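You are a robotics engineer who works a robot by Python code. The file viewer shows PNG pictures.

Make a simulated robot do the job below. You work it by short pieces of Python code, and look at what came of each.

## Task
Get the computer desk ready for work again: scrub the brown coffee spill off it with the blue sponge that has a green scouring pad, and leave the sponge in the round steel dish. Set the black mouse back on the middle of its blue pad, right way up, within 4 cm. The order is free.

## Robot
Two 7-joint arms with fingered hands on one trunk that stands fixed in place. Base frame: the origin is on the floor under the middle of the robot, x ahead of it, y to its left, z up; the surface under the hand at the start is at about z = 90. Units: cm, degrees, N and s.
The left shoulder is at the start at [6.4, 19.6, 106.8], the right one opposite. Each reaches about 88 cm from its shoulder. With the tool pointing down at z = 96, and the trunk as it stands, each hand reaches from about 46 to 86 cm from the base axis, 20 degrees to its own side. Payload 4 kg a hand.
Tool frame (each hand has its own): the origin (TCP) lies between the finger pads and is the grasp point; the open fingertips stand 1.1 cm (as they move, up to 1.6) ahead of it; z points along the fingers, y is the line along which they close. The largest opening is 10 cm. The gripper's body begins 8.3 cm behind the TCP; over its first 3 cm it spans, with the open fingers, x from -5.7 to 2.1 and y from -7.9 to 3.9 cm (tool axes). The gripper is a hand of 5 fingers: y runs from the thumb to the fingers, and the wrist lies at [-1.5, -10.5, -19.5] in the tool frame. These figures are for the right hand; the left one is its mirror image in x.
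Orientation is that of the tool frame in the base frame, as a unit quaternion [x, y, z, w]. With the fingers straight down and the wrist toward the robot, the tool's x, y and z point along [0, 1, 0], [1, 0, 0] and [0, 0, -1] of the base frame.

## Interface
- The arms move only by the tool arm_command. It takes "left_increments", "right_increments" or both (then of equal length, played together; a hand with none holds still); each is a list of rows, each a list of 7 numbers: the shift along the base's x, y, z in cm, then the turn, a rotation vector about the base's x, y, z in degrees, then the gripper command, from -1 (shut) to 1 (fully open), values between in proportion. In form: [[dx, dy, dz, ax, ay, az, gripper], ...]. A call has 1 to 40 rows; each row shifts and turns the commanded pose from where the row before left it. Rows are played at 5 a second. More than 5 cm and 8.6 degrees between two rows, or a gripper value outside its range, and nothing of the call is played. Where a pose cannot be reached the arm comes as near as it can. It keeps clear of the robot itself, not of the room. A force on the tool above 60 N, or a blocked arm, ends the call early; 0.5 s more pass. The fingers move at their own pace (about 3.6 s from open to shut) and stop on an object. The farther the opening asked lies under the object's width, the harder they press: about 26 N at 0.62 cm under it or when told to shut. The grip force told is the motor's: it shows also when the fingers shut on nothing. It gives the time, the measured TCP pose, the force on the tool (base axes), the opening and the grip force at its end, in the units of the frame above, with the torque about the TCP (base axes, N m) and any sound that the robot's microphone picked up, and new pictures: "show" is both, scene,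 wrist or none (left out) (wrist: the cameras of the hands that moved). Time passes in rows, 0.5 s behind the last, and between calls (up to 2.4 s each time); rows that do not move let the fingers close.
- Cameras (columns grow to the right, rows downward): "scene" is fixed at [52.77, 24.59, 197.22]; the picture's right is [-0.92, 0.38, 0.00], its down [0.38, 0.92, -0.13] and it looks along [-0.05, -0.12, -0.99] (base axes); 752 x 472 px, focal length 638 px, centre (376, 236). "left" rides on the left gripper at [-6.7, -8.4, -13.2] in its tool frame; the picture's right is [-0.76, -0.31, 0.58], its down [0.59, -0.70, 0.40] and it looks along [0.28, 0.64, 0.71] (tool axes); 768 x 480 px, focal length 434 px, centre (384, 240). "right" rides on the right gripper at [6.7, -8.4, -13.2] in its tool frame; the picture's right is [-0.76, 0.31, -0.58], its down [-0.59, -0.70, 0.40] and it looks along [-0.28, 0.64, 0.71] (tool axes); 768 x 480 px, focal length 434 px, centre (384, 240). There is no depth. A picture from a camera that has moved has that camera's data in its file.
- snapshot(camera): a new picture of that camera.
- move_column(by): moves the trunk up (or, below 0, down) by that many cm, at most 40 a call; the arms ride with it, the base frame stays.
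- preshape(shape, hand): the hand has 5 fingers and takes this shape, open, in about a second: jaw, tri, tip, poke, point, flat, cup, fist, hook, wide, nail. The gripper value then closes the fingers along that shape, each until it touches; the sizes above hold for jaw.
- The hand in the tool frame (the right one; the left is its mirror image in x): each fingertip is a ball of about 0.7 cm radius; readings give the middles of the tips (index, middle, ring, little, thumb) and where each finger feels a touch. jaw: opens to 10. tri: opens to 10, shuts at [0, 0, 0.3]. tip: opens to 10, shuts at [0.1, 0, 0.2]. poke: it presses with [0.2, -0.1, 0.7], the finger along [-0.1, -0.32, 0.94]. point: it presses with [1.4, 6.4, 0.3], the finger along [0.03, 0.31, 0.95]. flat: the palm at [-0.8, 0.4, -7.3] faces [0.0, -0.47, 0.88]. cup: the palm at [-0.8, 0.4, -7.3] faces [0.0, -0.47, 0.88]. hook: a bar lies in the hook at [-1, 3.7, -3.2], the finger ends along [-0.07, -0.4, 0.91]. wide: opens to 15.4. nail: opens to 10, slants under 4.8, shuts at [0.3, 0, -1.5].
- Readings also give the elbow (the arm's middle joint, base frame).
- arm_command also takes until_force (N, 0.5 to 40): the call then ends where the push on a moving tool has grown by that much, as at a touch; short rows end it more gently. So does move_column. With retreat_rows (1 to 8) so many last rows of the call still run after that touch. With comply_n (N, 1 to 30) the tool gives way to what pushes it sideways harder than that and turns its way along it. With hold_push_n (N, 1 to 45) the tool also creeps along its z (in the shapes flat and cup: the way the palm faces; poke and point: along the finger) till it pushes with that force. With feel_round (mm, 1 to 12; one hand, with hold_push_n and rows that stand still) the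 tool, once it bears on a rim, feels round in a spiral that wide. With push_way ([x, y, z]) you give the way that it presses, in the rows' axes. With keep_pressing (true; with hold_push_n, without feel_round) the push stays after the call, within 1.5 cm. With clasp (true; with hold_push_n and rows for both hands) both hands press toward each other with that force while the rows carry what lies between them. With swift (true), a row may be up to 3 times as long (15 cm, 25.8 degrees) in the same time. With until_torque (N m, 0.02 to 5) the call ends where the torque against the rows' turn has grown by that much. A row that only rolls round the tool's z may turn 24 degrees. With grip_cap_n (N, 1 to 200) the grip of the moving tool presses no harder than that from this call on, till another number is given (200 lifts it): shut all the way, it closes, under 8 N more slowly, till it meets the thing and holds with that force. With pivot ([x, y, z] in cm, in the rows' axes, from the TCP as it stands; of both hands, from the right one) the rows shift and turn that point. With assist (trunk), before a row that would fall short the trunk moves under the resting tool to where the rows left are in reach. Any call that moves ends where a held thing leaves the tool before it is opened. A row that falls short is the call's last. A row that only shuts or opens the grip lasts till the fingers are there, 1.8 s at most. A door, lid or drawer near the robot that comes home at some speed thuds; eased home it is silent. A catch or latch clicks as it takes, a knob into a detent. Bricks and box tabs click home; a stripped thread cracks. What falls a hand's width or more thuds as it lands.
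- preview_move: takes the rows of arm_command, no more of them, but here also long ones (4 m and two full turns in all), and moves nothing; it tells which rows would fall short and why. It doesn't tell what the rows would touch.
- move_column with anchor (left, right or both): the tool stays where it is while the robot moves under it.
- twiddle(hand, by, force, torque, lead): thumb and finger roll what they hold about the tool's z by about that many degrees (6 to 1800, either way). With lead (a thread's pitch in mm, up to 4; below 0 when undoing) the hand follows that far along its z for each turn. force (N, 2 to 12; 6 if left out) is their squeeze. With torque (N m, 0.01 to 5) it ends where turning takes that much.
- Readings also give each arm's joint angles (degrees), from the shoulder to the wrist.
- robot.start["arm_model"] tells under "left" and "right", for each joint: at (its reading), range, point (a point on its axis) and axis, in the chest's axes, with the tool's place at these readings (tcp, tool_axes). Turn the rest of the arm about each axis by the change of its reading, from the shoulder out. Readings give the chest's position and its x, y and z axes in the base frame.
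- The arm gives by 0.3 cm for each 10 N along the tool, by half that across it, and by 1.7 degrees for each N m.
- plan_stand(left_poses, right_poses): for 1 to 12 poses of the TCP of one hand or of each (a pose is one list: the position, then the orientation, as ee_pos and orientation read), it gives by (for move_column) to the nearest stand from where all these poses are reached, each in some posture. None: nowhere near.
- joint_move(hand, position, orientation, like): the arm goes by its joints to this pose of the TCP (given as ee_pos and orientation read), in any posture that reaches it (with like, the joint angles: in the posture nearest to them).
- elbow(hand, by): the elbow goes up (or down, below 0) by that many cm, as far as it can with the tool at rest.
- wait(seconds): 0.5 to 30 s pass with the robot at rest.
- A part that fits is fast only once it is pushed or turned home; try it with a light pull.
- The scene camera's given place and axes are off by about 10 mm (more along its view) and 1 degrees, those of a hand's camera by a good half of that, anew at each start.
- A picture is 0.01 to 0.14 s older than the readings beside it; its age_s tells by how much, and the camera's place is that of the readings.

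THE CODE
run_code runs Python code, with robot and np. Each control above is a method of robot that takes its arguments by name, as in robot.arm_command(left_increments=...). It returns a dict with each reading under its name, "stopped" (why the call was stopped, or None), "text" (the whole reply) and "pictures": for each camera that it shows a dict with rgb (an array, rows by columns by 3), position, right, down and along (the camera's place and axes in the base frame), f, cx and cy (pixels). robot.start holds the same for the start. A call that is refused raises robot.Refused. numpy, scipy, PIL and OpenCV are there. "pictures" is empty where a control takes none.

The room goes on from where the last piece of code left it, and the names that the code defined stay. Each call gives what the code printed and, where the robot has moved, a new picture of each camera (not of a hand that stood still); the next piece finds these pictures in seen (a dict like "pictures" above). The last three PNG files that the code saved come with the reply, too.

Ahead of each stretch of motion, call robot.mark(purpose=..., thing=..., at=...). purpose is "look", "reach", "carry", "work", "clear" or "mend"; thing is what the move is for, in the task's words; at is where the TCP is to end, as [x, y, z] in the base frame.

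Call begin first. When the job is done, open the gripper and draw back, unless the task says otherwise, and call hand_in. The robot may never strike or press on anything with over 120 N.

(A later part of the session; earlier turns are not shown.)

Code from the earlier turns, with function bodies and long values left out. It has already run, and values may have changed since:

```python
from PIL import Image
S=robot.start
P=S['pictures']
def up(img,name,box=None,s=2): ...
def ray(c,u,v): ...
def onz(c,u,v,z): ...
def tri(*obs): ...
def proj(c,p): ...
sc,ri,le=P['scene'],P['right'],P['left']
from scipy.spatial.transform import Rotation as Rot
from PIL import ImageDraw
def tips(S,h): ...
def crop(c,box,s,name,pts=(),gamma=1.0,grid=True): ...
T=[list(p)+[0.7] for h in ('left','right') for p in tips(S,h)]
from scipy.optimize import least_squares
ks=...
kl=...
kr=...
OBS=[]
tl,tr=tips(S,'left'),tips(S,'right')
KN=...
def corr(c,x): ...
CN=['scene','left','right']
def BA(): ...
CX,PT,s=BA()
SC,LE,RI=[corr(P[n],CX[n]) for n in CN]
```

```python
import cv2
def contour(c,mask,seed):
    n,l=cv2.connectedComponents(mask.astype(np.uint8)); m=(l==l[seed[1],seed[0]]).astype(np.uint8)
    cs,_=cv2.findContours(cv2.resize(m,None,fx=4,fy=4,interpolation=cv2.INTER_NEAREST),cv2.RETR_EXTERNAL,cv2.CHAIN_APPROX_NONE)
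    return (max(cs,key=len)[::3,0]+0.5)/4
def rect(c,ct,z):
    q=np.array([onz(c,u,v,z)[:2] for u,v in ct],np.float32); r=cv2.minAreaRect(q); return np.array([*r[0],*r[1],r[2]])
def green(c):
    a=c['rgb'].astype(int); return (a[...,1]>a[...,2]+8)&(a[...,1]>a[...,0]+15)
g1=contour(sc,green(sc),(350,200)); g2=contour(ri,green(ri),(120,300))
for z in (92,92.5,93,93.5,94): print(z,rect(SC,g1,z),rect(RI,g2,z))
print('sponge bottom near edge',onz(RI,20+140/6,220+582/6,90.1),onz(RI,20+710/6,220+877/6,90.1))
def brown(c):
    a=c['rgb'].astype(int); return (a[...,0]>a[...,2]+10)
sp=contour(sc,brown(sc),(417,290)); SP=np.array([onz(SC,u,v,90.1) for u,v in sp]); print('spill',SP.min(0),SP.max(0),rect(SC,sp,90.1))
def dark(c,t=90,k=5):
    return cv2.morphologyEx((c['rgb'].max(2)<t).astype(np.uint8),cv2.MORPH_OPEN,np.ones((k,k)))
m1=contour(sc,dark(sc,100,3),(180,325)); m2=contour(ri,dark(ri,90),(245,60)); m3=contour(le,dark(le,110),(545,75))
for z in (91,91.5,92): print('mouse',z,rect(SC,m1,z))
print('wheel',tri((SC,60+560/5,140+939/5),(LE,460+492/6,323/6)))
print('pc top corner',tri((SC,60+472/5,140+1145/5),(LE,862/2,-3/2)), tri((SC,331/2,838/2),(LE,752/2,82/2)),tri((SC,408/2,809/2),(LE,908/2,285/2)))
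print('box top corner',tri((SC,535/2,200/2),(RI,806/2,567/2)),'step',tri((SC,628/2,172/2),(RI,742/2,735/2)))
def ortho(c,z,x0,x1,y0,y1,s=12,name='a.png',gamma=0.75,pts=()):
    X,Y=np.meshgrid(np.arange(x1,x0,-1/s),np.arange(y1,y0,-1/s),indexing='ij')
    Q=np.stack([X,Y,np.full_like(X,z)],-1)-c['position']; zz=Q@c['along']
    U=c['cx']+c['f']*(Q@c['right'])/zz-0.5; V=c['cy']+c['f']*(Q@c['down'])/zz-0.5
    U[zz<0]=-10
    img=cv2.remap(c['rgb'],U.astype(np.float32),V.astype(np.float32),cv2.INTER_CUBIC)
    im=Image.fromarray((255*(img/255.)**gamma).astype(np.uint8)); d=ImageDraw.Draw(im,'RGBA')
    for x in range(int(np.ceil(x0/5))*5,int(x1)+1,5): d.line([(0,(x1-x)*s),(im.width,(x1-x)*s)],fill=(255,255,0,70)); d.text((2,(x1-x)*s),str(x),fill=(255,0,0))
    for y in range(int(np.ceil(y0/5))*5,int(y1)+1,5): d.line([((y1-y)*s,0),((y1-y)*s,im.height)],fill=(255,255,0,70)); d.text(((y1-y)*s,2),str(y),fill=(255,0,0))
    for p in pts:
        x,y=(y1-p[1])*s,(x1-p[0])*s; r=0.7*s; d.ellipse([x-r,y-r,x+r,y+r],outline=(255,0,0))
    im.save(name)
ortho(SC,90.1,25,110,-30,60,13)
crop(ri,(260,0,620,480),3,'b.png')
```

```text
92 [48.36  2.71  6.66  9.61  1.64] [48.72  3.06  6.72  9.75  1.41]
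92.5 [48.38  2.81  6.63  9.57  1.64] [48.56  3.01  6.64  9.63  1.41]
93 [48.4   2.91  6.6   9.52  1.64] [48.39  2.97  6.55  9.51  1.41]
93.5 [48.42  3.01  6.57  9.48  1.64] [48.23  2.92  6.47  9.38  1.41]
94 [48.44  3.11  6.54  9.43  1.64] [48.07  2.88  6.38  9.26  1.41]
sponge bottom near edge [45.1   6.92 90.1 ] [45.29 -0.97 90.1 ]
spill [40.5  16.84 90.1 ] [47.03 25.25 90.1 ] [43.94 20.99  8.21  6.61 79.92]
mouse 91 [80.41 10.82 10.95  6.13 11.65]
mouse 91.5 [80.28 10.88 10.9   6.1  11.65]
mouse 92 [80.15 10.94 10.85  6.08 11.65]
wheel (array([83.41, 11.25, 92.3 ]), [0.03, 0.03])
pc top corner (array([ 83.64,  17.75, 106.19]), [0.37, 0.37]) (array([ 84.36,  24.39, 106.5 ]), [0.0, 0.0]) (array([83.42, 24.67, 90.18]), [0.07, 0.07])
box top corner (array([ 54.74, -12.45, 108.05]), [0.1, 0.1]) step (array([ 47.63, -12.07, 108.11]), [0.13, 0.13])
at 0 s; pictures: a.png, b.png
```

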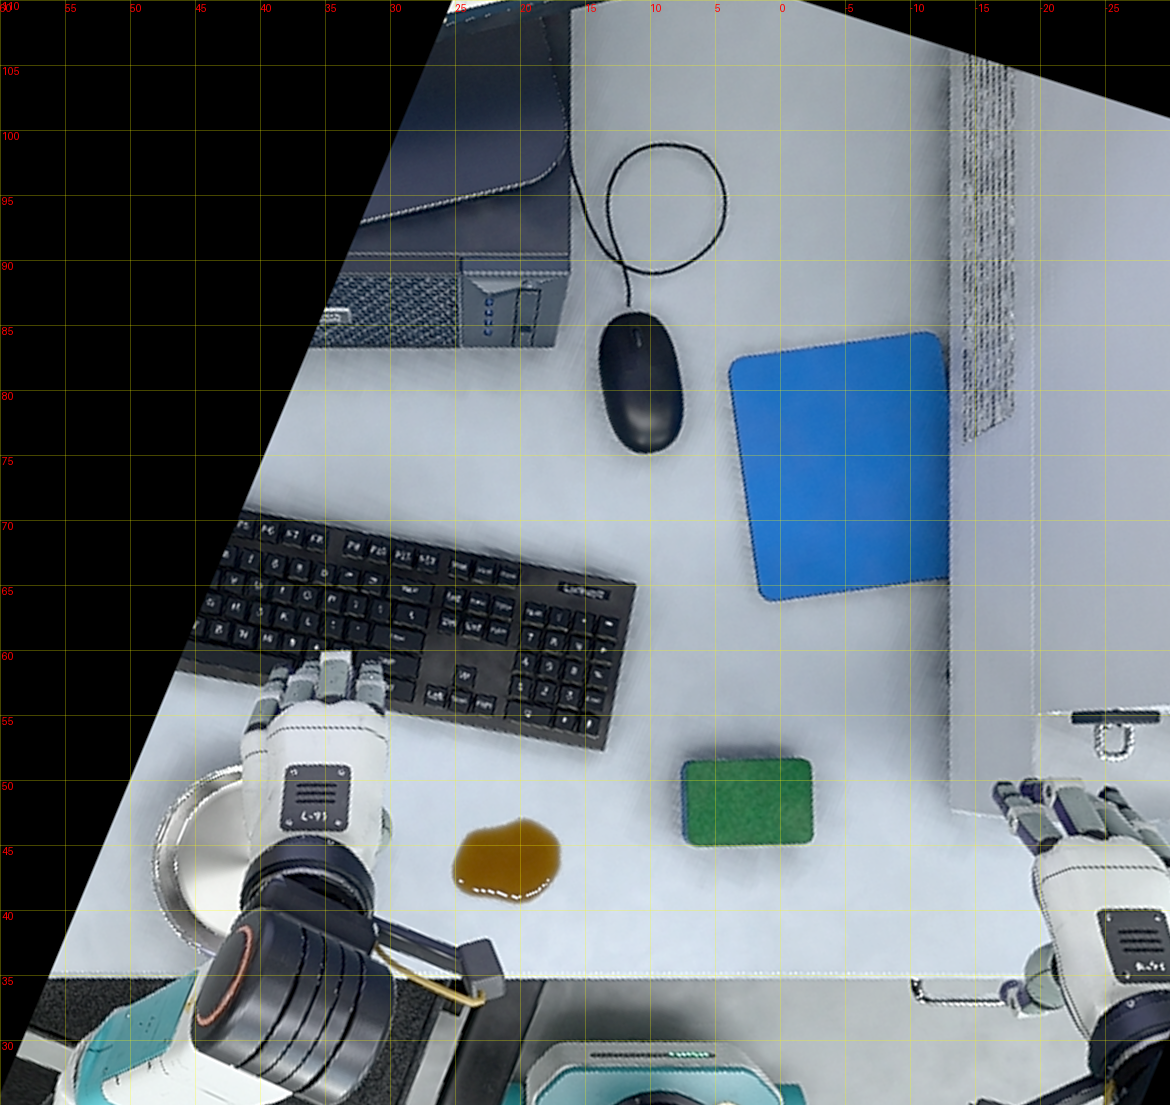

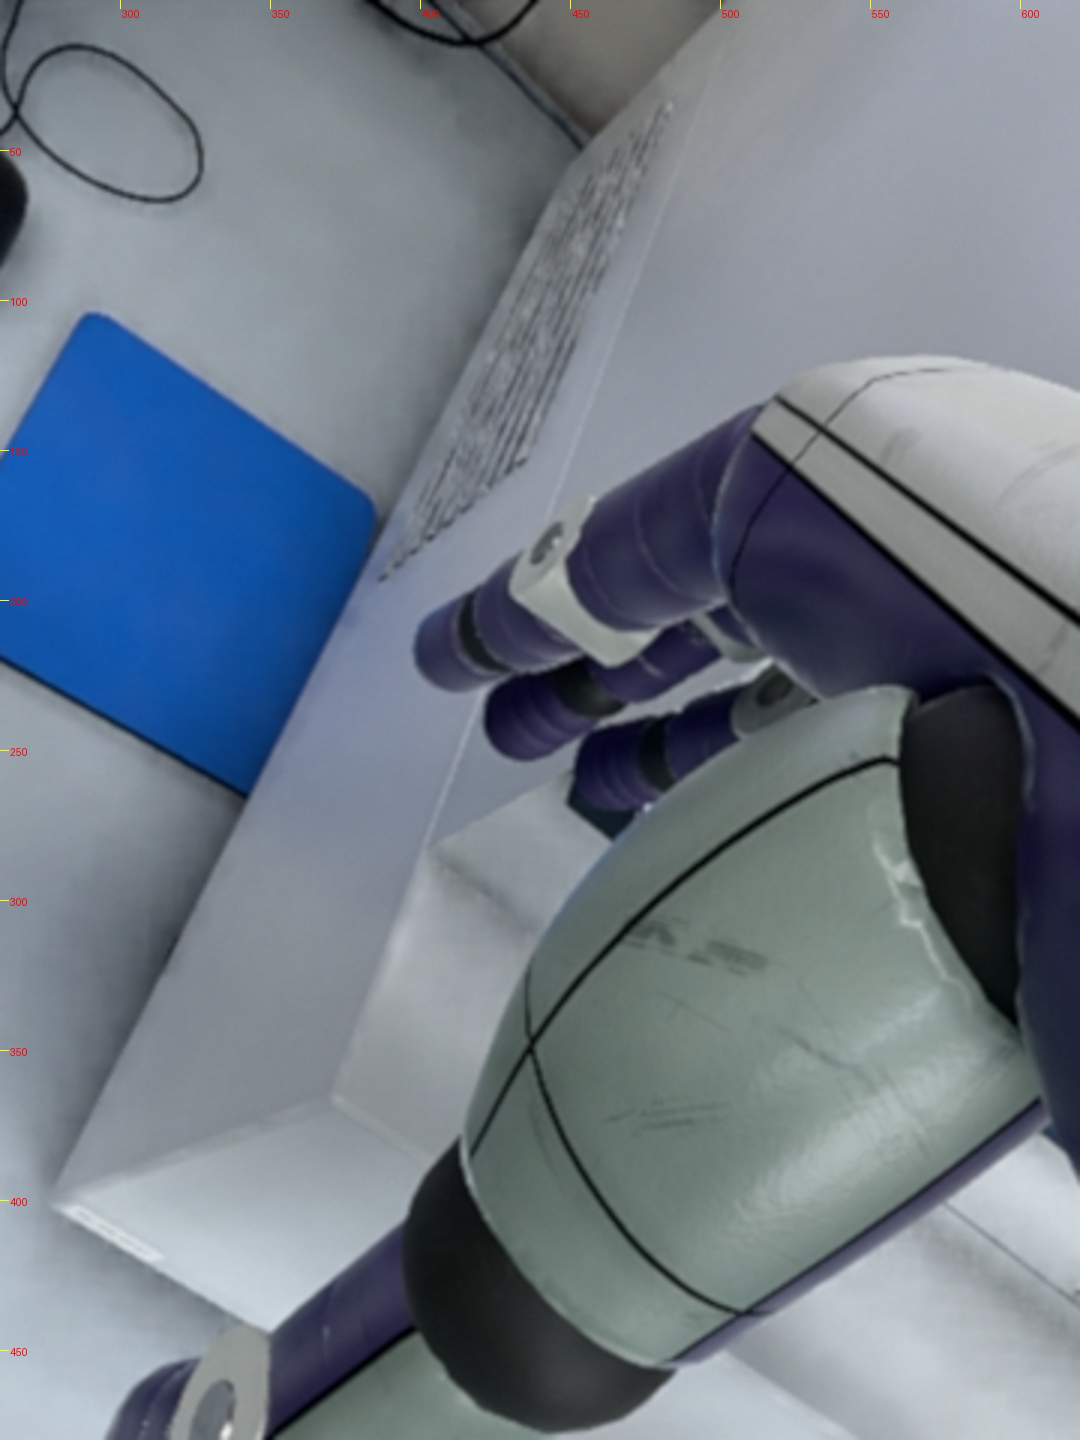

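```python
from scipy.interpolate import PchipInterpolator, CubicSpline
from scipy.spatial.transform import Slerp
ZD=90.1
q=np.array([onz(SC,u,v,91.2)[:2] for u,v in m1],np.float32); print('ellipse',cv2.fitEllipse(q))
# pad
def blue(c):
    a=c['rgb'].astype(int); return (a[...,2]>a[...,0]+70)
pc_=contour(sc,blue(sc),(195,220)); print('pad',rect(SC,pc_,90.4)); print('pad r',rect(RI,contour(ri,blue(ri),(310,180)),90.4))
def Rm(yaw,pitch): return Rot.from_euler('z',yaw,degrees=True)*Rot.from_euler('y',-pitch,degrees=True)*Rot.from_matrix(np.diag([1.,-1,-1]))
def Rs(yaw): return Rot.from_euler('z',yaw,degrees=True)*Rot.from_quat([0.70711,0.70711,0,0])
def seg(p0,R0,p1,R1,g,n):
    d=(np.array(p1)-p0)/n; a=np.degrees((R1*R0.inv()).as_rotvec())/n
    return [[*map(float,d),*map(float,a),g] for _ in range(n)]
p0=np.array(S['left_ee_pos']);R0=Rot.from_quat(S['left_orientation'])
for th in (15,22,26,30):
    W=[(p0,R0),([78.5,10.6,99],Rm(8.5,th)),([79.6,10.8,91.8],Rm(8.5,th)),([77,3,96],Rm(8.5,th)),([73.5,-4.8,92.1],Rm(8.5,th)),([71,-3,101],Rm(8.5,th)),([48.4,2.5,101],Rs(1.5)),([48.4,2.5,92.4],Rs(1.5)),([43.8,16,93],Rs(1.5)),([41,21,92.3],Rs(1.5)),([43.7,40,97],Rs(1.5))]
    rows=[]
    for i,(a,b) in enumerate(zip(W,W[1:])): rows+=seg(np.array(a[0]),a[1],b[0],b[1],0.8,8 if i in(0,5) else 3)
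    r=robot.preview_move(left_increments=rows); print(th,r['text'])
print(robot.plan_stand(left_poses=[[79.6,10.8,91.8,*Rm(8.5,10).as_quat()]])['text'])
crop(ri,(190,20,300,120),10,'a.png',gamma=0.5)
```

```text
ellipse ((80.34125518798828, 10.859940528869629), (6.238681793212891, 11.376338958740234), 99.49508666992188)
pad [74.1  -5.21 19.08 16.57  7.88]
pad r [74.04 -5.31 19.02 16.46  7.65]
15 left hand would fall short: row 8, 9, 10, 11, 12, 13, 36, 37, 38 (row 8: the arm is stretched; short by 1.8 cm and 4.0 degrees; another posture of the arm reaches the last pose; with assist the robot looks for a place from which the rows are in reach)
left fingertips at the last pose, as now bent (base frame): [[49.2, 39.6, 97.0], [49.4, 41.3, 96.6], [49.4, 43.0, 97.0], [48.9, 44.5, 99.1], [37.9, 39.9, 96.6]]
22 left hand would fall short: row 36, 37, 38 (row 36: joint 4 at its end (1 is at the shoulder); short by 1.8 cm and 0.0 degrees; another posture of the arm reaches the last pose; with assist the robot looks for a place from which the rows are in reach)
left fingertips at the last pose, as now bent (base frame): [[49.2, 39.6, 97.0], [49.4, 41.3, 96.6], [49.4, 43.0, 97.0], [48.9, 44.5, 99.1], [37.9, 39.9, 96.6]]
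26 left hand would fall short: row 36, 37, 38 (row 36: joint 4 at its end (1 is at the shoulder); short by 1.8 cm and 0.0 degrees; another posture of the arm reaches the last pose; with assist the robot looks for a place from which the rows are in reach)
left fingertips at the last pose, as now bent (base frame): [[49.2, 39.6, 97.0], [49.4, 41.3, 96.6], [49.4, 43.0, 97.0], [48.9, 44.5, 99.1], [37.9, 39.9, 96.6]]
30 left hand would fall short: row 36, 37, 38 (row 36: joint 4 at its end (1 is at the shoulder); short by 1.8 cm and 0.0 degrees; another posture of the arm reaches the last pose; with assist the robot looks for a place from which the rows are in reach)
left fingertips at the last pose, as now bent (base frame): [[49.2, 39.6, 97.0], [49.4, 41.3, 96.6], [49.4, 43.0, 97.0], [48.9, 44.5, 99.1], [37.9, 39.9, 96.6]]
by: None
at 0 s; pictures: scene, a.png
```

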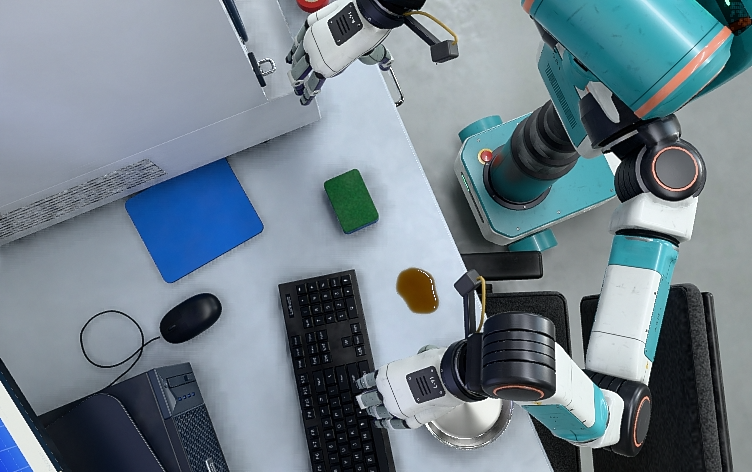

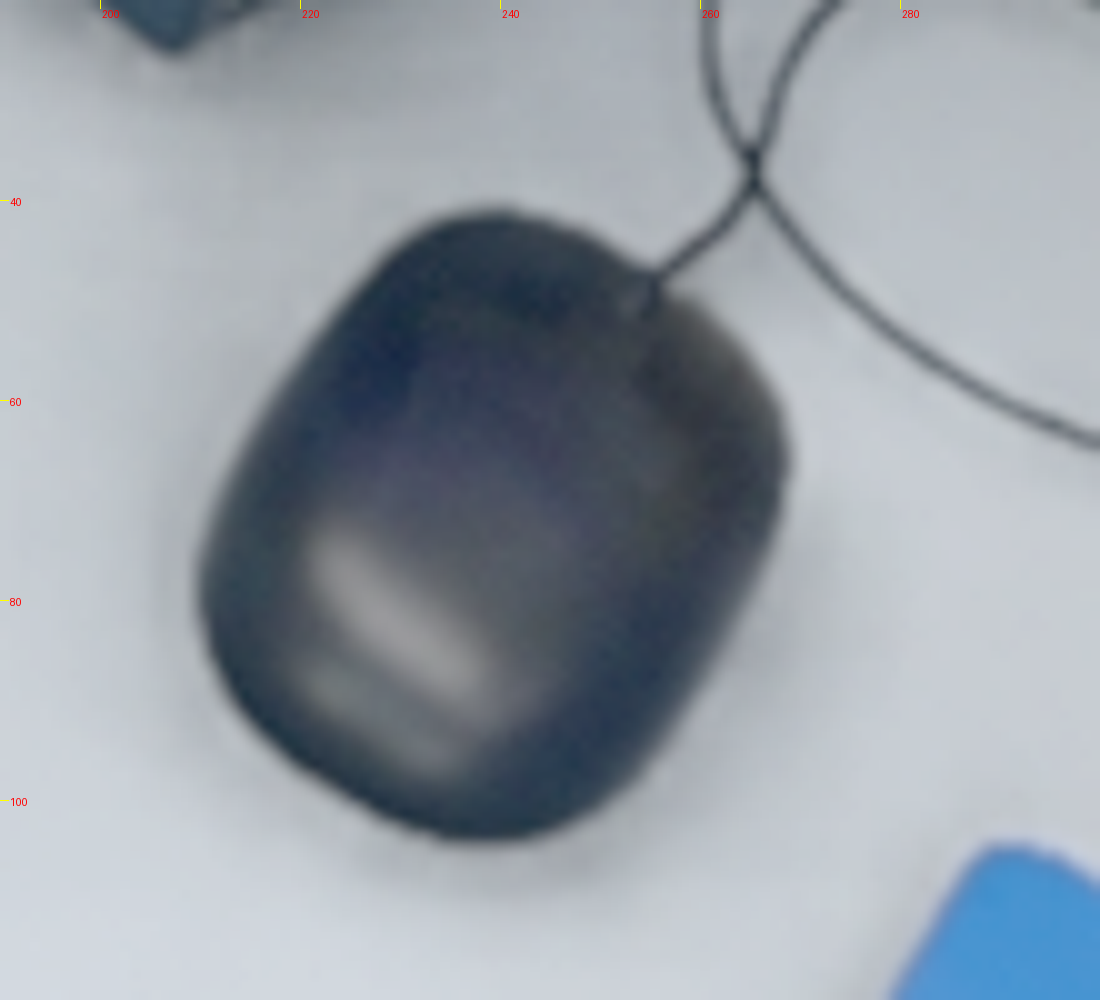

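```python
last=S
def pose(r=None):
    r=r or last; return np.array(r['left_ee_pos'],float),Rot.from_quat(r['left_orientation'])
def G(w): return float(np.clip(w/5-1,-1,1))
def path(way,R1=None,g0=1,g1=None,vmax=4.0,wmax=7.8,rs=(0,1),gs=(0,1),start=None,nmin=3):
    p,R=start or pose()
    if R1 is None: R1=R
    if g1 is None: g1=g0
    W=np.array([p]+[np.array(w,float) for w in way]); L=np.r_[0,np.cumsum(np.linalg.norm(np.diff(W,axis=0),axis=1))]
    f=PchipInterpolator(L/L[-1],W); rv=np.degrees((R1*R.inv()).as_rotvec())
    for n in range(nmin,41):
        t=(np.arange(n)+0.5)/n; v=np.sin(np.clip(np.minimum(t,1-t)/0.3,0,1)*np.pi/2); s=np.r_[0,np.cumsum(v)]/v.sum()
        d=np.diff(f(s),axis=0); a=np.diff(np.clip((s-rs[0])/(rs[1]-rs[0]),0,1))[:,None]*rv
        if np.linalg.norm(d,axis=1).max()<=vmax and np.linalg.norm(a,axis=1).max()<=wmax: break
    g=g0+(g1-g0)*np.clip((s[1:]-gs[0])/(gs[1]-gs[0]),0,1)
    return np.c_[d,a,np.clip(g,-1,1)].tolist()
def show(r):
    print('\n'.join(l for l in r['text'].split('\n') if not l.startswith('right_') and not l.startswith('chest a') and not l.startswith('trunk')))
def go(rows,**k):
    global last
    last=robot.arm_command(left_increments=rows,**k); show(last); return last
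RM=Rm(9,24)
rows=path([[70,14.5,106],[78.6,10.6,98]],RM,1,G(8.8),rs=(0,0.95))
print(len(rows),robot.preview_move(left_increments=rows)['text'])
robot.mark(purpose='reach',thing='black mouse',at=[79.7,10.8,91.9])
last=robot.preshape(shape='tri',hand='left'); show(last)
go(rows)
```

```text
15 every row is in reach
left fingertips at the last pose, as now bent (base frame): [[78.8, 5.1, 97.7], [80.6, 5.2, 98.1], [81.9, 5.3, 99.1], [82.4, 5.9, 101.7], [77.7, 16.4, 97.7]]
t: 0.9
left_ee_pos: [51.54, 30.37, 115.2]
left_orientation: [0.707, 0.707, -0.001, 0.0]
left_wrist_force: [-0.3, 0.4, 0.0]
left_wrist_torque: [0.01, -0.05, 0.0]
left_opening: 10.0
left_finger_force: 0.0
left_shape: tri
left_fingertips: [[-0.79, 5.44, 0.02], [0.92, 5.68, 0.41], [2.43, -1.49, -3.52], [3.49, -1.38, -4.26], [0.01, -5.74, 0.27]]
left_joint angles: [98.5, 53.7, -36.3, 102.7, 72.6, -115.2, 35.0]
left_elbow: [28.17, 46.04, 109.46]
chest position: [4.57, -0.04, 107.11]
t: 4.8
left_ee_pos: [78.53, 10.48, 98.06]
left_orientation: [0.975, 0.078, 0.206, -0.014]
left_wrist_force: [-0.7, 0.8, 0.0]
left_wrist_torque: [-0.02, 0.0, -0.01]
left_opening: 7.9
left_finger_force: 0.1
left_shape: tri
left_fingertips: [[-0.96, 4.96, 0.12], [0.93, 5.01, 0.32], [2.38, -1.65, -4.2], [3.43, -1.53, -4.9], [0.03, -5.2, 0.2]]
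left_joint angles: [96.6, 13.7, -51.4, 35.2, 82.3, -74.3, -73.3]
left_elbow: [40.56, 25.43, 107.4]
left joints allow a turn about the tool's z of: [0.0, -160.0]
chest position: [4.57, -0.06, 107.15]
at 5 s; pictures: scene, left
```

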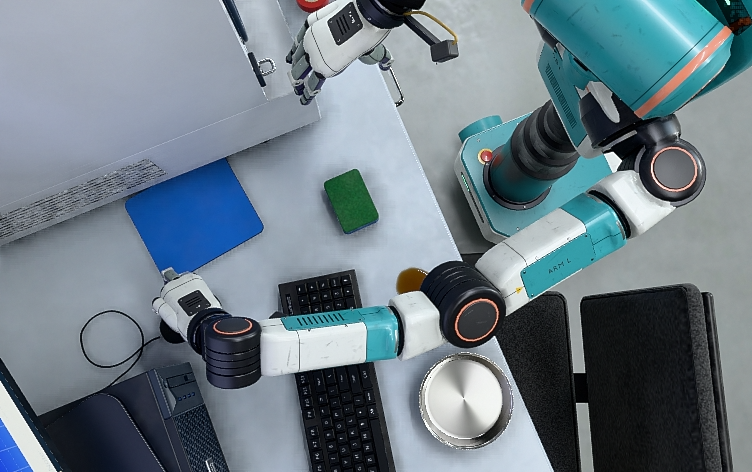

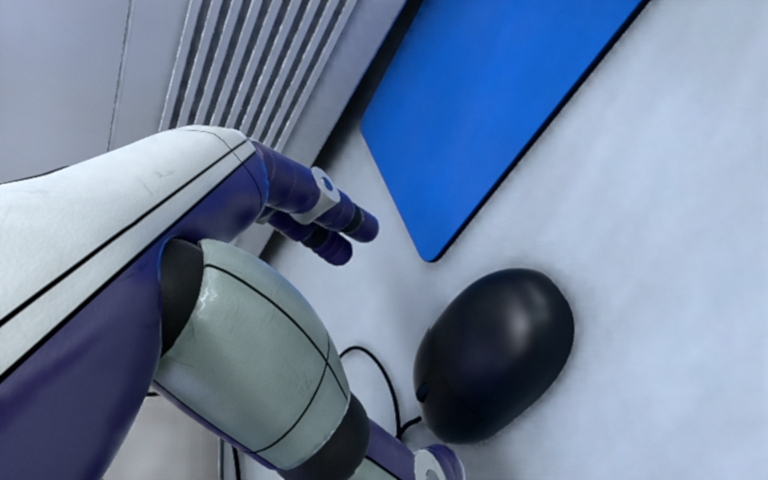

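```python
le2,sc2=seen['left'],seen['scene']
OBS+= [('padFL','left',le2,431,262),('padFR','left',le2,360.5,129),('cord','left',le2,421,419),('cross','left',le2,399,436)]
CX,PT,s=BA(); print(CX,np.sqrt(np.mean(s.fun**2)),np.abs(s.fun).max()); print({k:PT[k] for k in ('padFL','padFR','padNL','cord','cross','box')})
SC,LE,RI=[corr(P[n],CX[n]) for n in CN]; LE2=corr(le2,CX['left']); SC2=corr(sc2,CX['scene'])
m4=contour(le2,dark(le2,62,7),(470,380))
xs,ys,zs=np.arange(-7,7,.1),np.arange(-4.5,4.5,.1),np.arange(90.1,95.5,.1)
A,B,Z=np.meshgrid(xs,ys,zs,indexing='ij'); ca,sa=np.cos(np.radians(9)),np.sin(np.radians(9))
V=np.stack([80.3+A*ca-B*sa,10.86+A*sa+B*ca,Z],-1); ok=np.ones(A.shape,bool)
for c,m in ((SC,m1),(RI,m2),(LE,m3),(LE2,m4)):
    M=np.zeros((480*4,768*4),np.uint8); cv2.fillConvexPoly(M,cv2.convexHull((m*4).astype(np.int32)),1)
    Q=V-c['position']; zz=Q@c['along']; U=np.clip((c['cx']+c['f']*(Q@c['right'])/zz)*4,0,768*4-1).astype(int); Vv=np.clip((c['cy']+c['f']*(Q@c['down'])/zz)*4,0,1919).astype(int)
    ok&=M[Vv,U]>0
for k in range(0,len(zs),4):
    o=ok[:,:,k]
    if o[70].any(): print(round(zs[k],1),'len',xs[o.any(1)][[0,-1]],'width mid',ys[o[70]][[0,-1]])
crop(LE2,(380,230,620,470),5,'a.png',gamma=0.5)
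crop(SC2,(405,340,530,460),9,'b.png')
```

```text
{'scene': array([ 0.86, -1.08, -0.42,  0.39, -0.68, -0.03]), 'left': array([ 0.08, -0.01,  0.01,  0.71,  0.36, -0.23]), 'right': array([-0.11,  0.33, -0.02,  0.35, -0.19,  0.15])} 0.5580149446534033 2.764429852183891
{'padFL': array([82.58,  3.68, 89.89]), 'padFR': array([ 85.14, -12.19,  89.87]), 'padNL': array([64.43,  1.22, 90.1 ]), 'cord': array([86.95, 11.82, 90.39]), 'cross': array([90.1 , 11.98, 89.99]), 'box': array([ 48.27, -12.88,  91.37])}
90.1 len [-4.7  6.4] width mid [-3.3  2.7]
90.5 len [-4.8  6.2] width mid [-3.3  2.7]
90.9 len [-4.9  5.7] width mid [-3.2  2.6]
91.3 len [-5.   5.3] width mid [-3.1  2.6]
91.7 len [-5.   4.8] width mid [-2.8  2.5]
92.1 len [-5.1  4.3] width mid [-2.5  2.4]
92.5 len [-5.2  3.9] width mid [-2.2  2.3]
92.9 len [-5.3  3.4] width mid [-1.9  2.2]
93.3 len [-5.4  2.8] width mid [-1.6  2.1]
93.7 len [-5.4  2.2] width mid [-1.3  2. ]
94.1 len [-5.5  1.7] width mid [-1.   1.8]
94.5 len [-5.6  1.1] width mid [-0.5  1.5]
94.9 len [-5.7  0.5] width mid [-0.1  1.1]
95.3 len [-5.8 -0. ] width mid [0.5 0.5]
at 5 s; pictures: a.png, b.png
```

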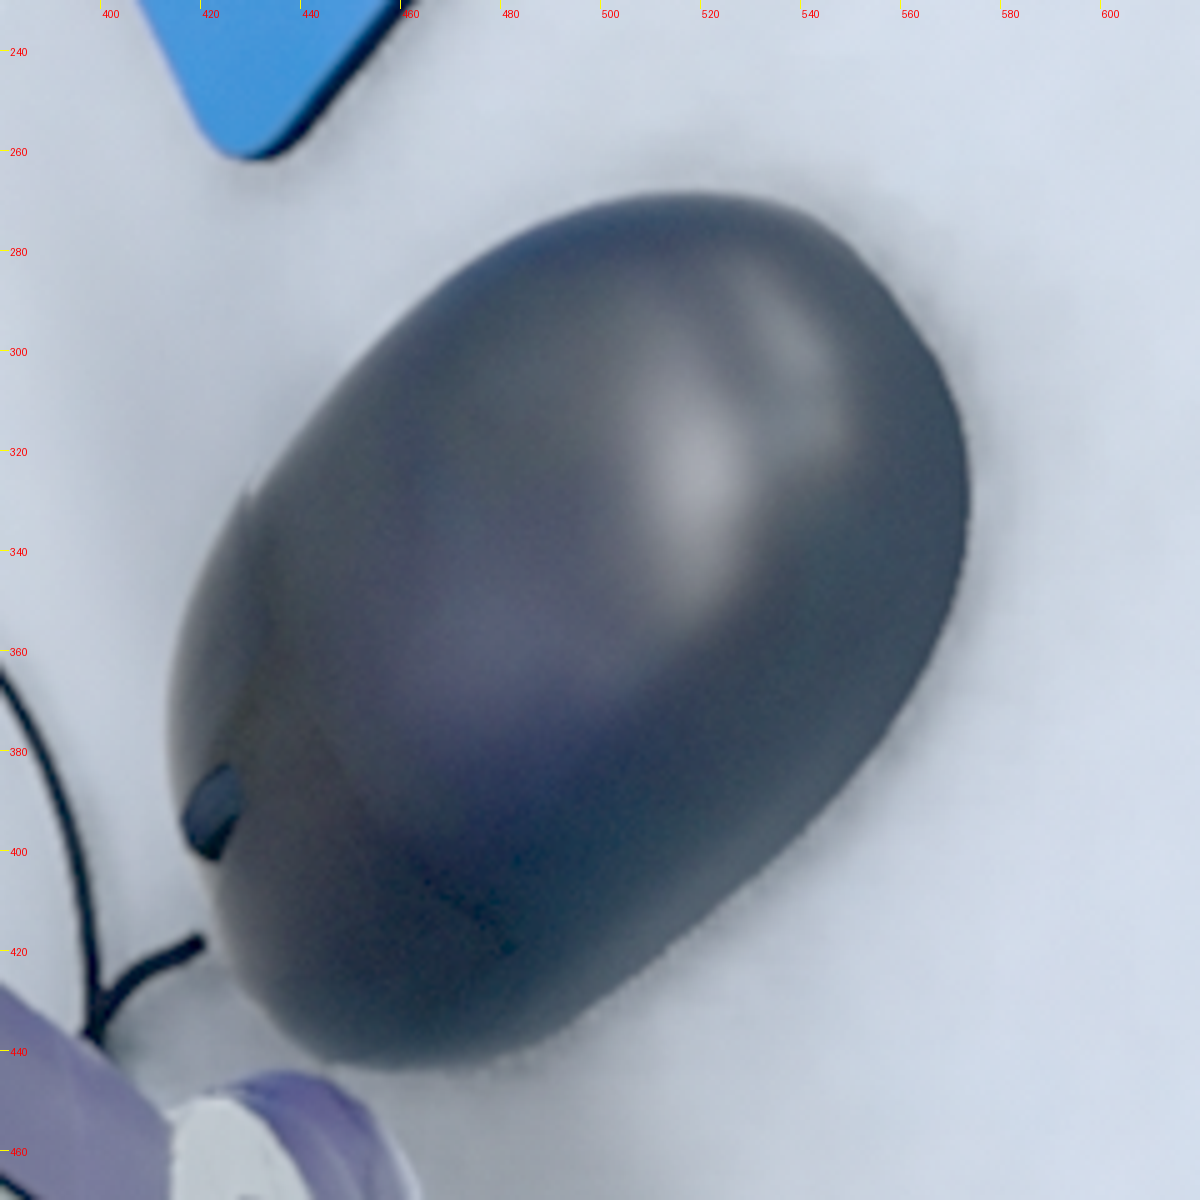

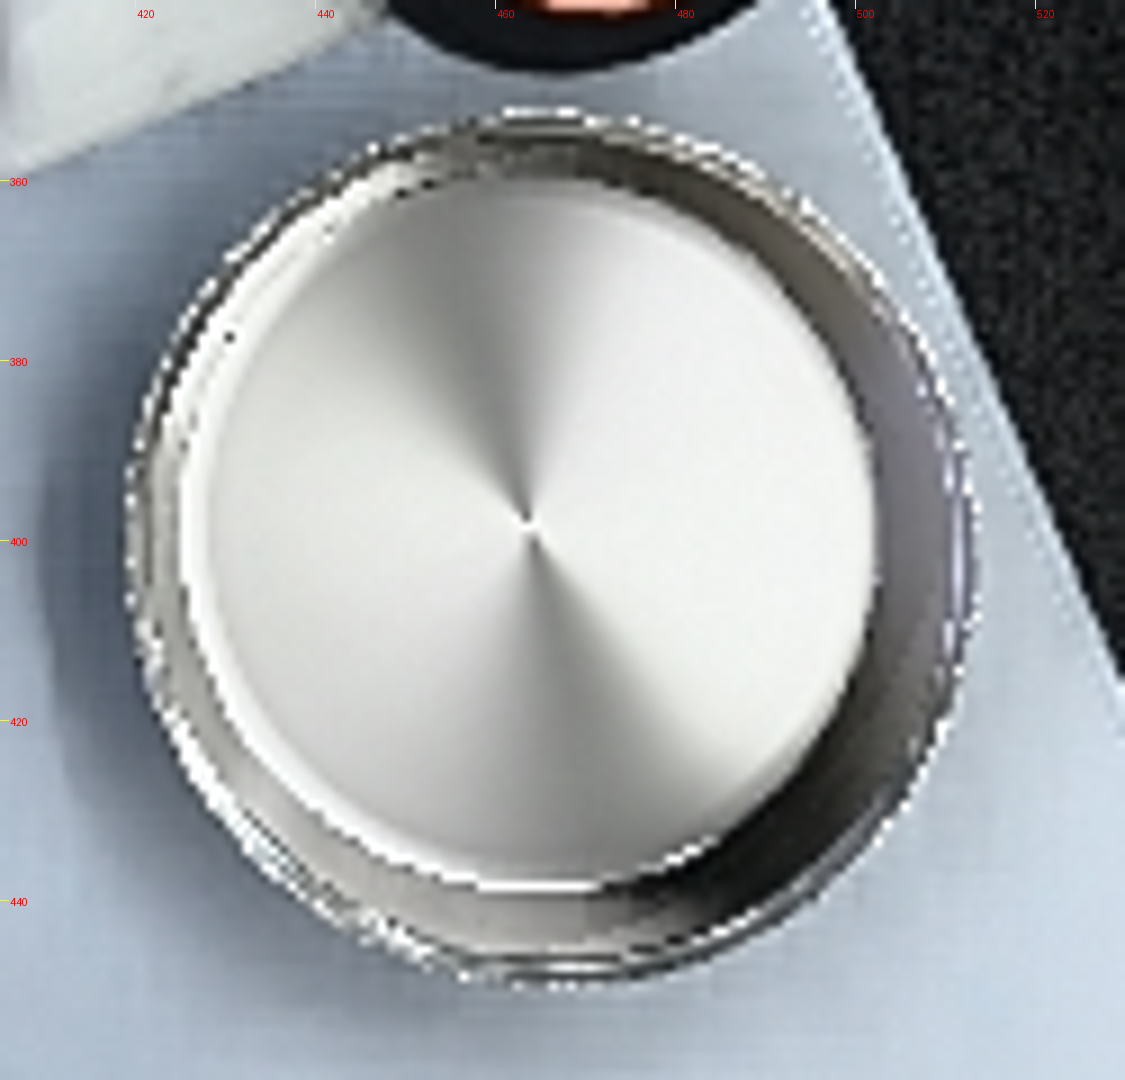

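```python
rows=path([[80.0,10.62,94.5],[80.3,10.65,91.6]],RM,G(8.8),vmax=1.6)
pv=robot.preview_move(left_increments=rows)['text']; print(pv)
if pv.startswith('every'):
    r=go(rows,until_force=4,show='wrist')
    crop(corr(r['pictures']['left'],CX['left']),(200,120,620,480),3,'a.png',gamma=0.6)
    if r['stopped'] is None:
        go([[0,0,0,0,0,0,-1]]+[[0,0,0,0,0,0,-1]]*2,grip_cap_n=12)
```

```text
every row is in reach
left fingertips at the last pose, as now bent (base frame): [[80.3, 5.7, 91.0], [82.0, 5.9, 91.6], [80.4, 12.5, 96.3], [81.1, 12.4, 97.4], [79.6, 15.9, 91.4]]
t: 10.5
left_ee_pos: [80.42, 10.7, 91.51]
left_orientation: [0.975, 0.076, 0.208, -0.019]
left_wrist_force: [-0.1, -0.9, 0.4]
left_wrist_torque: [0.02, 0.02, 0.02]
left_opening: 7.9
left_finger_force: 0.1
left_shape: tri
left_fingertips: [[-0.96, 4.96, 0.12], [0.93, 5.01, 0.32], [2.38, -1.65, -4.2], [3.43, -1.53, -4.9], [0.03, -5.2, 0.2]]
left_joint angles: [94.1, 9.2, -50.0, 23.8, 81.7, -69.2, -82.7]
left_elbow: [40.65, 22.79, 105.84]
left joints allow a turn about the tool's z of: [0.0, -160.0]
chest position: [4.57, -0.05, 107.15]
t: 14.1
left_ee_pos: [80.37, 10.8, 91.73]
left_orientation: [0.975, 0.075, 0.207, -0.02]
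left_wrist_force: [-0.2, -0.5, 3.6]
left_mean force: [-0.31, 0.02, 1.13]
left_wrist_torque: [0.14, 0.06, 0.04]
left_opening: 4.52
left_finger_force: 11.8
left_shape: tri
left_fingertips: [[-0.86, 3.01, 0.48], [0.83, 2.79, 0.39], [2.34, -1.94, -5.19], [3.21, -1.84, -6.04], [-0.02, -3.86, 0.45]]
left_touch: [[-0.79, 2.49, 0.51], [0.98, 2.43, 0.31], -, -, [-0.14, -3.32, 0.58]]
left_joint angles: [94.3, 9.0, -50.1, 23.5, 81.6, -69.3, -82.8]
left_elbow: [40.58, 22.84, 106.13]
left joints allow a turn about the tool's z of: [0.0, -160.0]
chest position: [4.53, -0.06, 107.15]
at 14 s; pictures: scene, left, a.png
```

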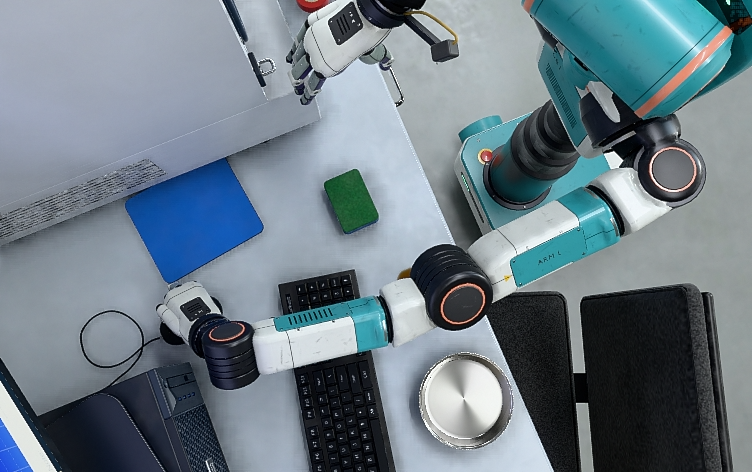

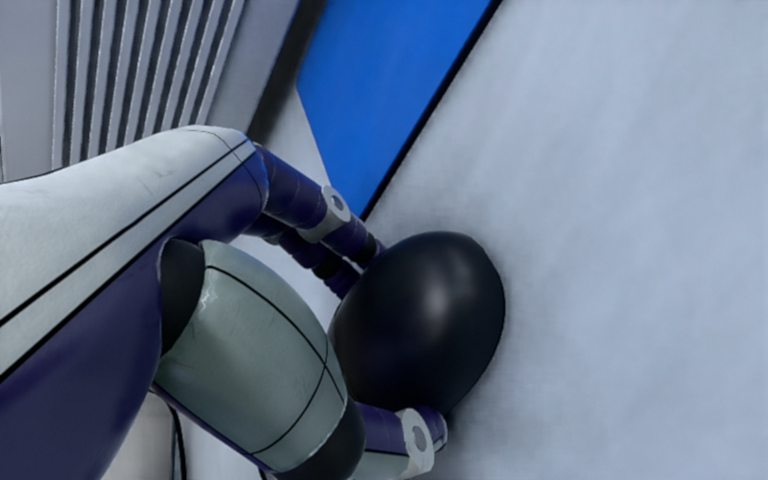

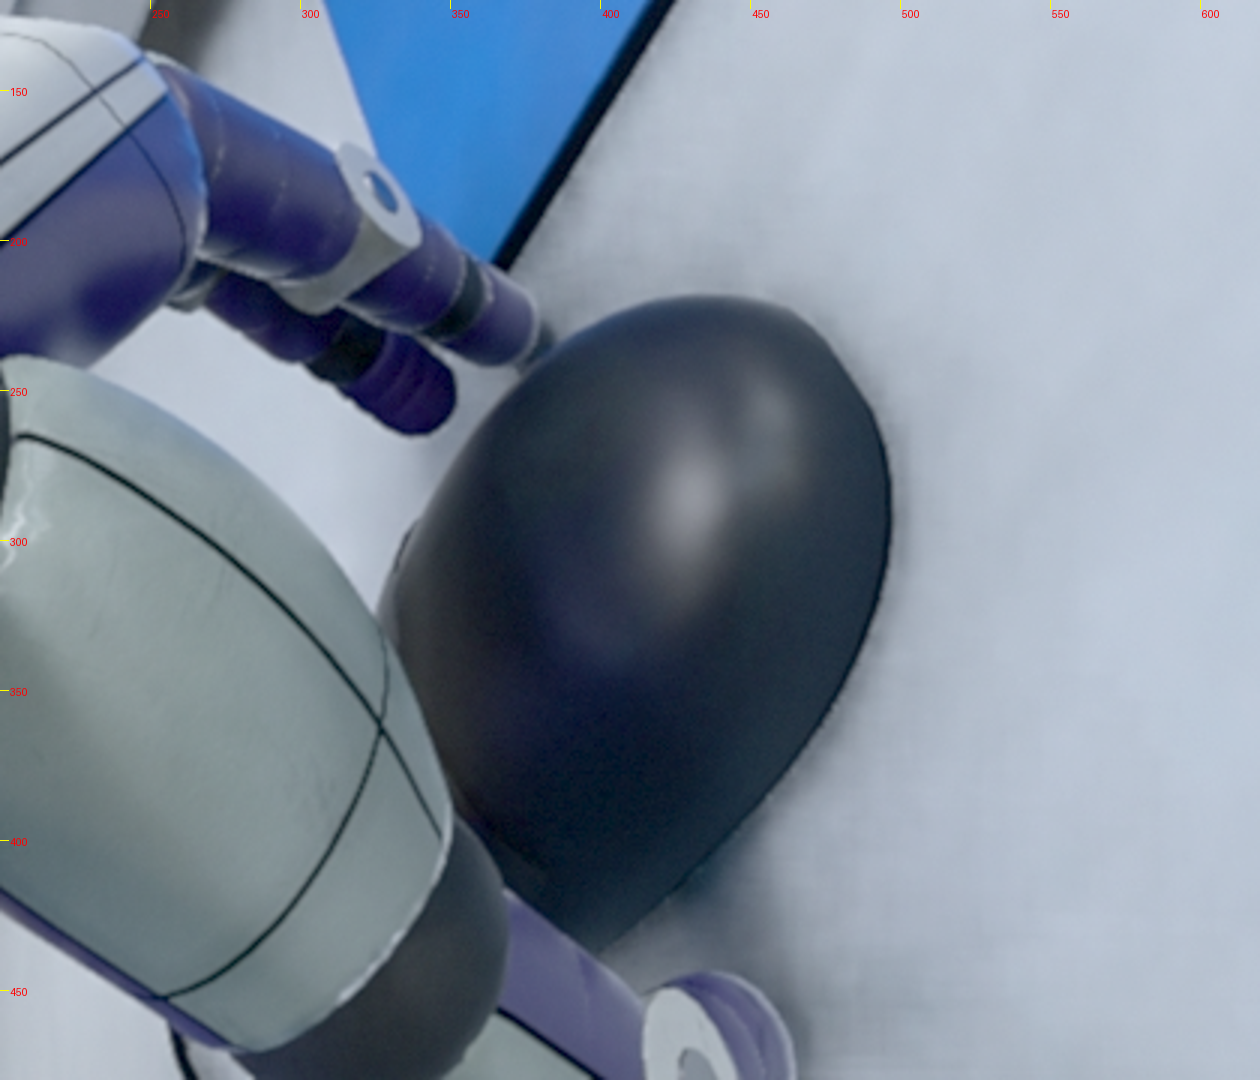

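```python
le_grip=seen['left']
robot.mark(purpose='carry',thing='black mouse',at=[74.1,-5.3,91.95])
rows=path([[79.9,10.5,94.6],[77.3,3.5,96.0],[74.4,-4.4,95.0],[74.1,-5.3,93.0]],Rm(8,24),-1,vmax=2.4)
pv=robot.preview_move(left_increments=rows)['text']; print(len(rows),pv)
if pv.startswith('every'): go(rows)
```

```text
14 every row is in reach
left fingertips at the last pose, as now bent (base frame): [[73.8, -8.4, 92.1], [75.3, -8.0, 92.8], [73.7, -3.3, 98.5], [74.2, -3.4, 99.6], [73.6, -1.5, 92.4]]
t: 15.5
left_ee_pos: [78.82, 8.15, 95.29]
left_orientation: [0.975, 0.071, 0.208, -0.018]
left_wrist_force: [-0.1, 0.4, 1.3]
left_wrist_torque: [-0.04, 0.03, 0.01]
left_opening: 2.15
left_finger_force: 0.0
left_shape: tri
left_fingertips: [[-0.91, 1.81, 0.37], [0.86, 1.51, 0.37], [2.39, -1.66, -4.07], [3.33, -1.62, -4.86], [0.1, -2.03, 0.33]]
left_joint angles: [94.8, 12.3, -54.2, 36.0, 82.9, -71.0, -72.4]
left_elbow: [41.04, 24.8, 106.12]
left joints allow a turn about the tool's z of: [0.0, -160.0]
chest position: [4.58, -0.04, 107.08]
stopped in row 5 (left hand): the held thing left the tool; the commanded pose is now the measured one
at 16 s; pictures: scene, left
```

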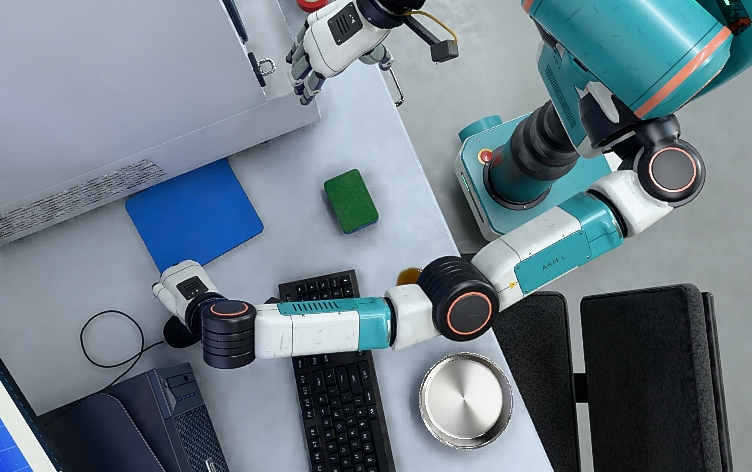

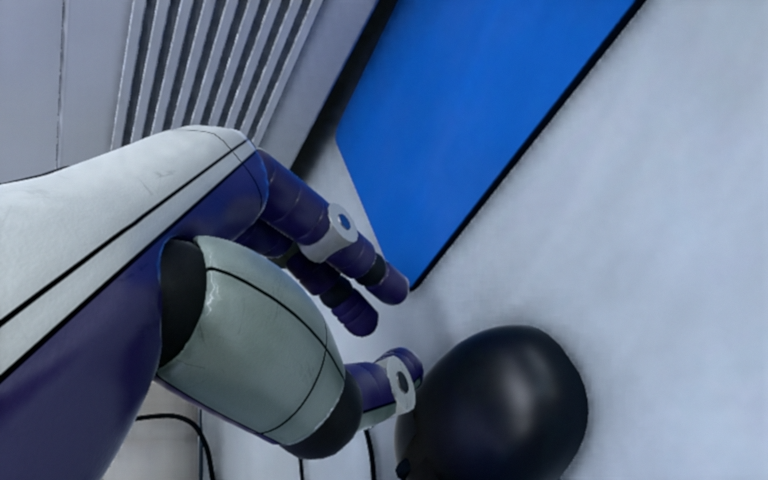

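```python
le3=r['pictures']['left']; le4=le_grip; le5=seen['left']; sc5=seen['scene']
def bluesub(c):
    a=cv2.GaussianBlur(c['rgb'].astype(np.float32),(0,0),0.7); return a[...,2]-a[...,0]
def padpts(c,seed,C):
    b=bluesub(c); th=0.5*(b[seed[1],seed[0]]+22)
    B=cv2.resize(b,None,fx=4,fy=4,interpolation=cv2.INTER_CUBIC)>th
    n,l=cv2.connectedComponents(B.astype(np.uint8)); m=(l==l[seed[1]*4,seed[0]*4]).astype(np.uint8)
    ct=(max(cv2.findContours(m,cv2.RETR_EXTERNAL,cv2.CHAIN_APPROX_NONE)[0],key=len)[:,0]+0.5)/4
    ct=ct[(ct[:,0]>3)&(ct[:,1]>3)&(ct[:,0]<c['rgb'].shape[1]-3)]
    w=np.array([onz(C,u,v,90)for u,v in ct]); ct=ct[w[:,1]>-9.5]
    return ct
VW=[('scene',sc,(195,220),999),('right',ri,(310,180),999),('left',le,(700,30),999),('left',le2,(470,120),999),('left',le3,(390,80),175),('left',le5,(450,120),235)]
PD=[]
for cn,c,sd,vm in VW:
    ct=padpts(c,sd,corr(c,CX[cn])); ct=ct[ct[:,1]<vm]; PD.append((cn,c,ct[np.linspace(0,len(ct)-1,30).astype(int)]))
OBS=[o for o in OBS if not o[0].startswith('pad') and o[0]!='cord']
OBS+=[('wheel','scene',sc,172,327.8),('wheel','left',le,542,53.8),('wheel','left',le2,422.6,392)]
def onzv(c,uv,z):
    d=c['along']+np.outer((uv[:,0]-c['cx'])/c['f'],c['right'])+np.outer((uv[:,1]-c['cy'])/c['f'],c['down'])
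    return c['position']+d*((z-c['position'][2])/d[:,2])[:,None]
def sdrr(w,cx_,cy_,yaw,a,b,rr):
    ca,sa=np.cos(np.radians(yaw)),np.sin(np.radians(yaw)); x=(w[:,0]-cx_)*ca+(w[:,1]-cy_)*sa; y=-(w[:,0]-cx_)*sa+(w[:,1]-cy_)*ca
    qx,qy=np.abs(x)-a+rr,np.abs(y)-b+rr
    return np.hypot(np.maximum(qx,0),np.maximum(qy,0))+np.minimum(np.maximum(qx,qy),0)-rr
def BA2():
    names=sorted({o[0] for o in OBS})
    p0=np.array([tri(*[(o[2],o[3],o[4]) for o in OBS if o[0]==n])[0] for n in names])
    def res(x):
        cx={n:x[6*i:6*i+6] for i,n in enumerate(CN)}; pd=x[18:25]; pts=dict(zip(names,x[25:].reshape(-1,3))); cache={}
        def C(cn,c):
            if id(c) not in cache: cache[id(c)]=corr(c,cx[cn])
            return cache[id(c)]
        r=[]
        for cn,c,ct in PD: r+=list(sdrr(onzv(C(cn,c),ct,pd[0]),*pd[1:])/0.15)
        for k,cn,c,u,v in OBS: r+=list((proj(C(cn,c),pts[k])-(u,v))/(0.7 if c is not le2 else 2))
        for p,cn,c,u,v in KN: r+=list((proj(C(cn,c),p)-(u,v))/(1.2 if cn=='scene' else 2))
        r+=list(cx['scene']/[1,1,1.5,1,1,1])+list(cx['left']/0.5)+list(cx['right']/0.5)
        return np.array(r)
    s=least_squares(res,np.r_[np.concatenate([CX[n] for n in CN]),90,74.3,-5.3,7.8,9.5,8.25,1,p0.ravel()],loss='soft_l1')
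    return {n:s.x[6*i:6*i+6] for i,n in enumerate(CN)},s.x[18:25],dict(zip(names,s.x[25:].reshape(-1,3))),s
CX,PAD,PT,s=BA2(); print(CX,PAD,np.sqrt(np.mean(s.fun**2)),[round(float(np.abs(s.fun[30*i:30*i+30]).mean()*.15),2) for i in range(6)]); print({k:PT[k] for k in ('wheel','cross','box','pc','5')})
crop(corr(le5,CX['left']),(320,260,620,480),4,'a.png',gamma=0.5)
crop(corr(sc5,CX['scene']),(100,240,280,400),6,'b.png',gamma=0.6)
crop(corr(le4,CX['left']),(280,180,540,480),4,'c.png',gamma=0.5)
```

```text
{'scene': array([ 0.58, -1.29, -0.28,  0.26, -0.51, -0.01]), 'left': array([ 0.12, -0.01, -0.  ,  0.79,  0.24, -0.34]), 'right': array([-0.02,  0.41,  0.08,  0.66, -0.42,  0.3 ])} [ 90.36  79.7  -42.1    7.98   9.43  45.38   1.28] 0.4176178679952159 [0.03, 0.02, 0.02, 0.05, 0.05, 0.03]
{'wheel': array([83.82, 11.3 , 92.35]), 'cross': array([89.82, 12.14, 90.45]), 'box': array([ 48.25, -12.56,  91.91]), 'pc': array([83.54, 17.61, 90.74]), '5': array([58.9 , 17.91, 92.34])}
at 16 s; pictures: a.png, b.png, c.png
```

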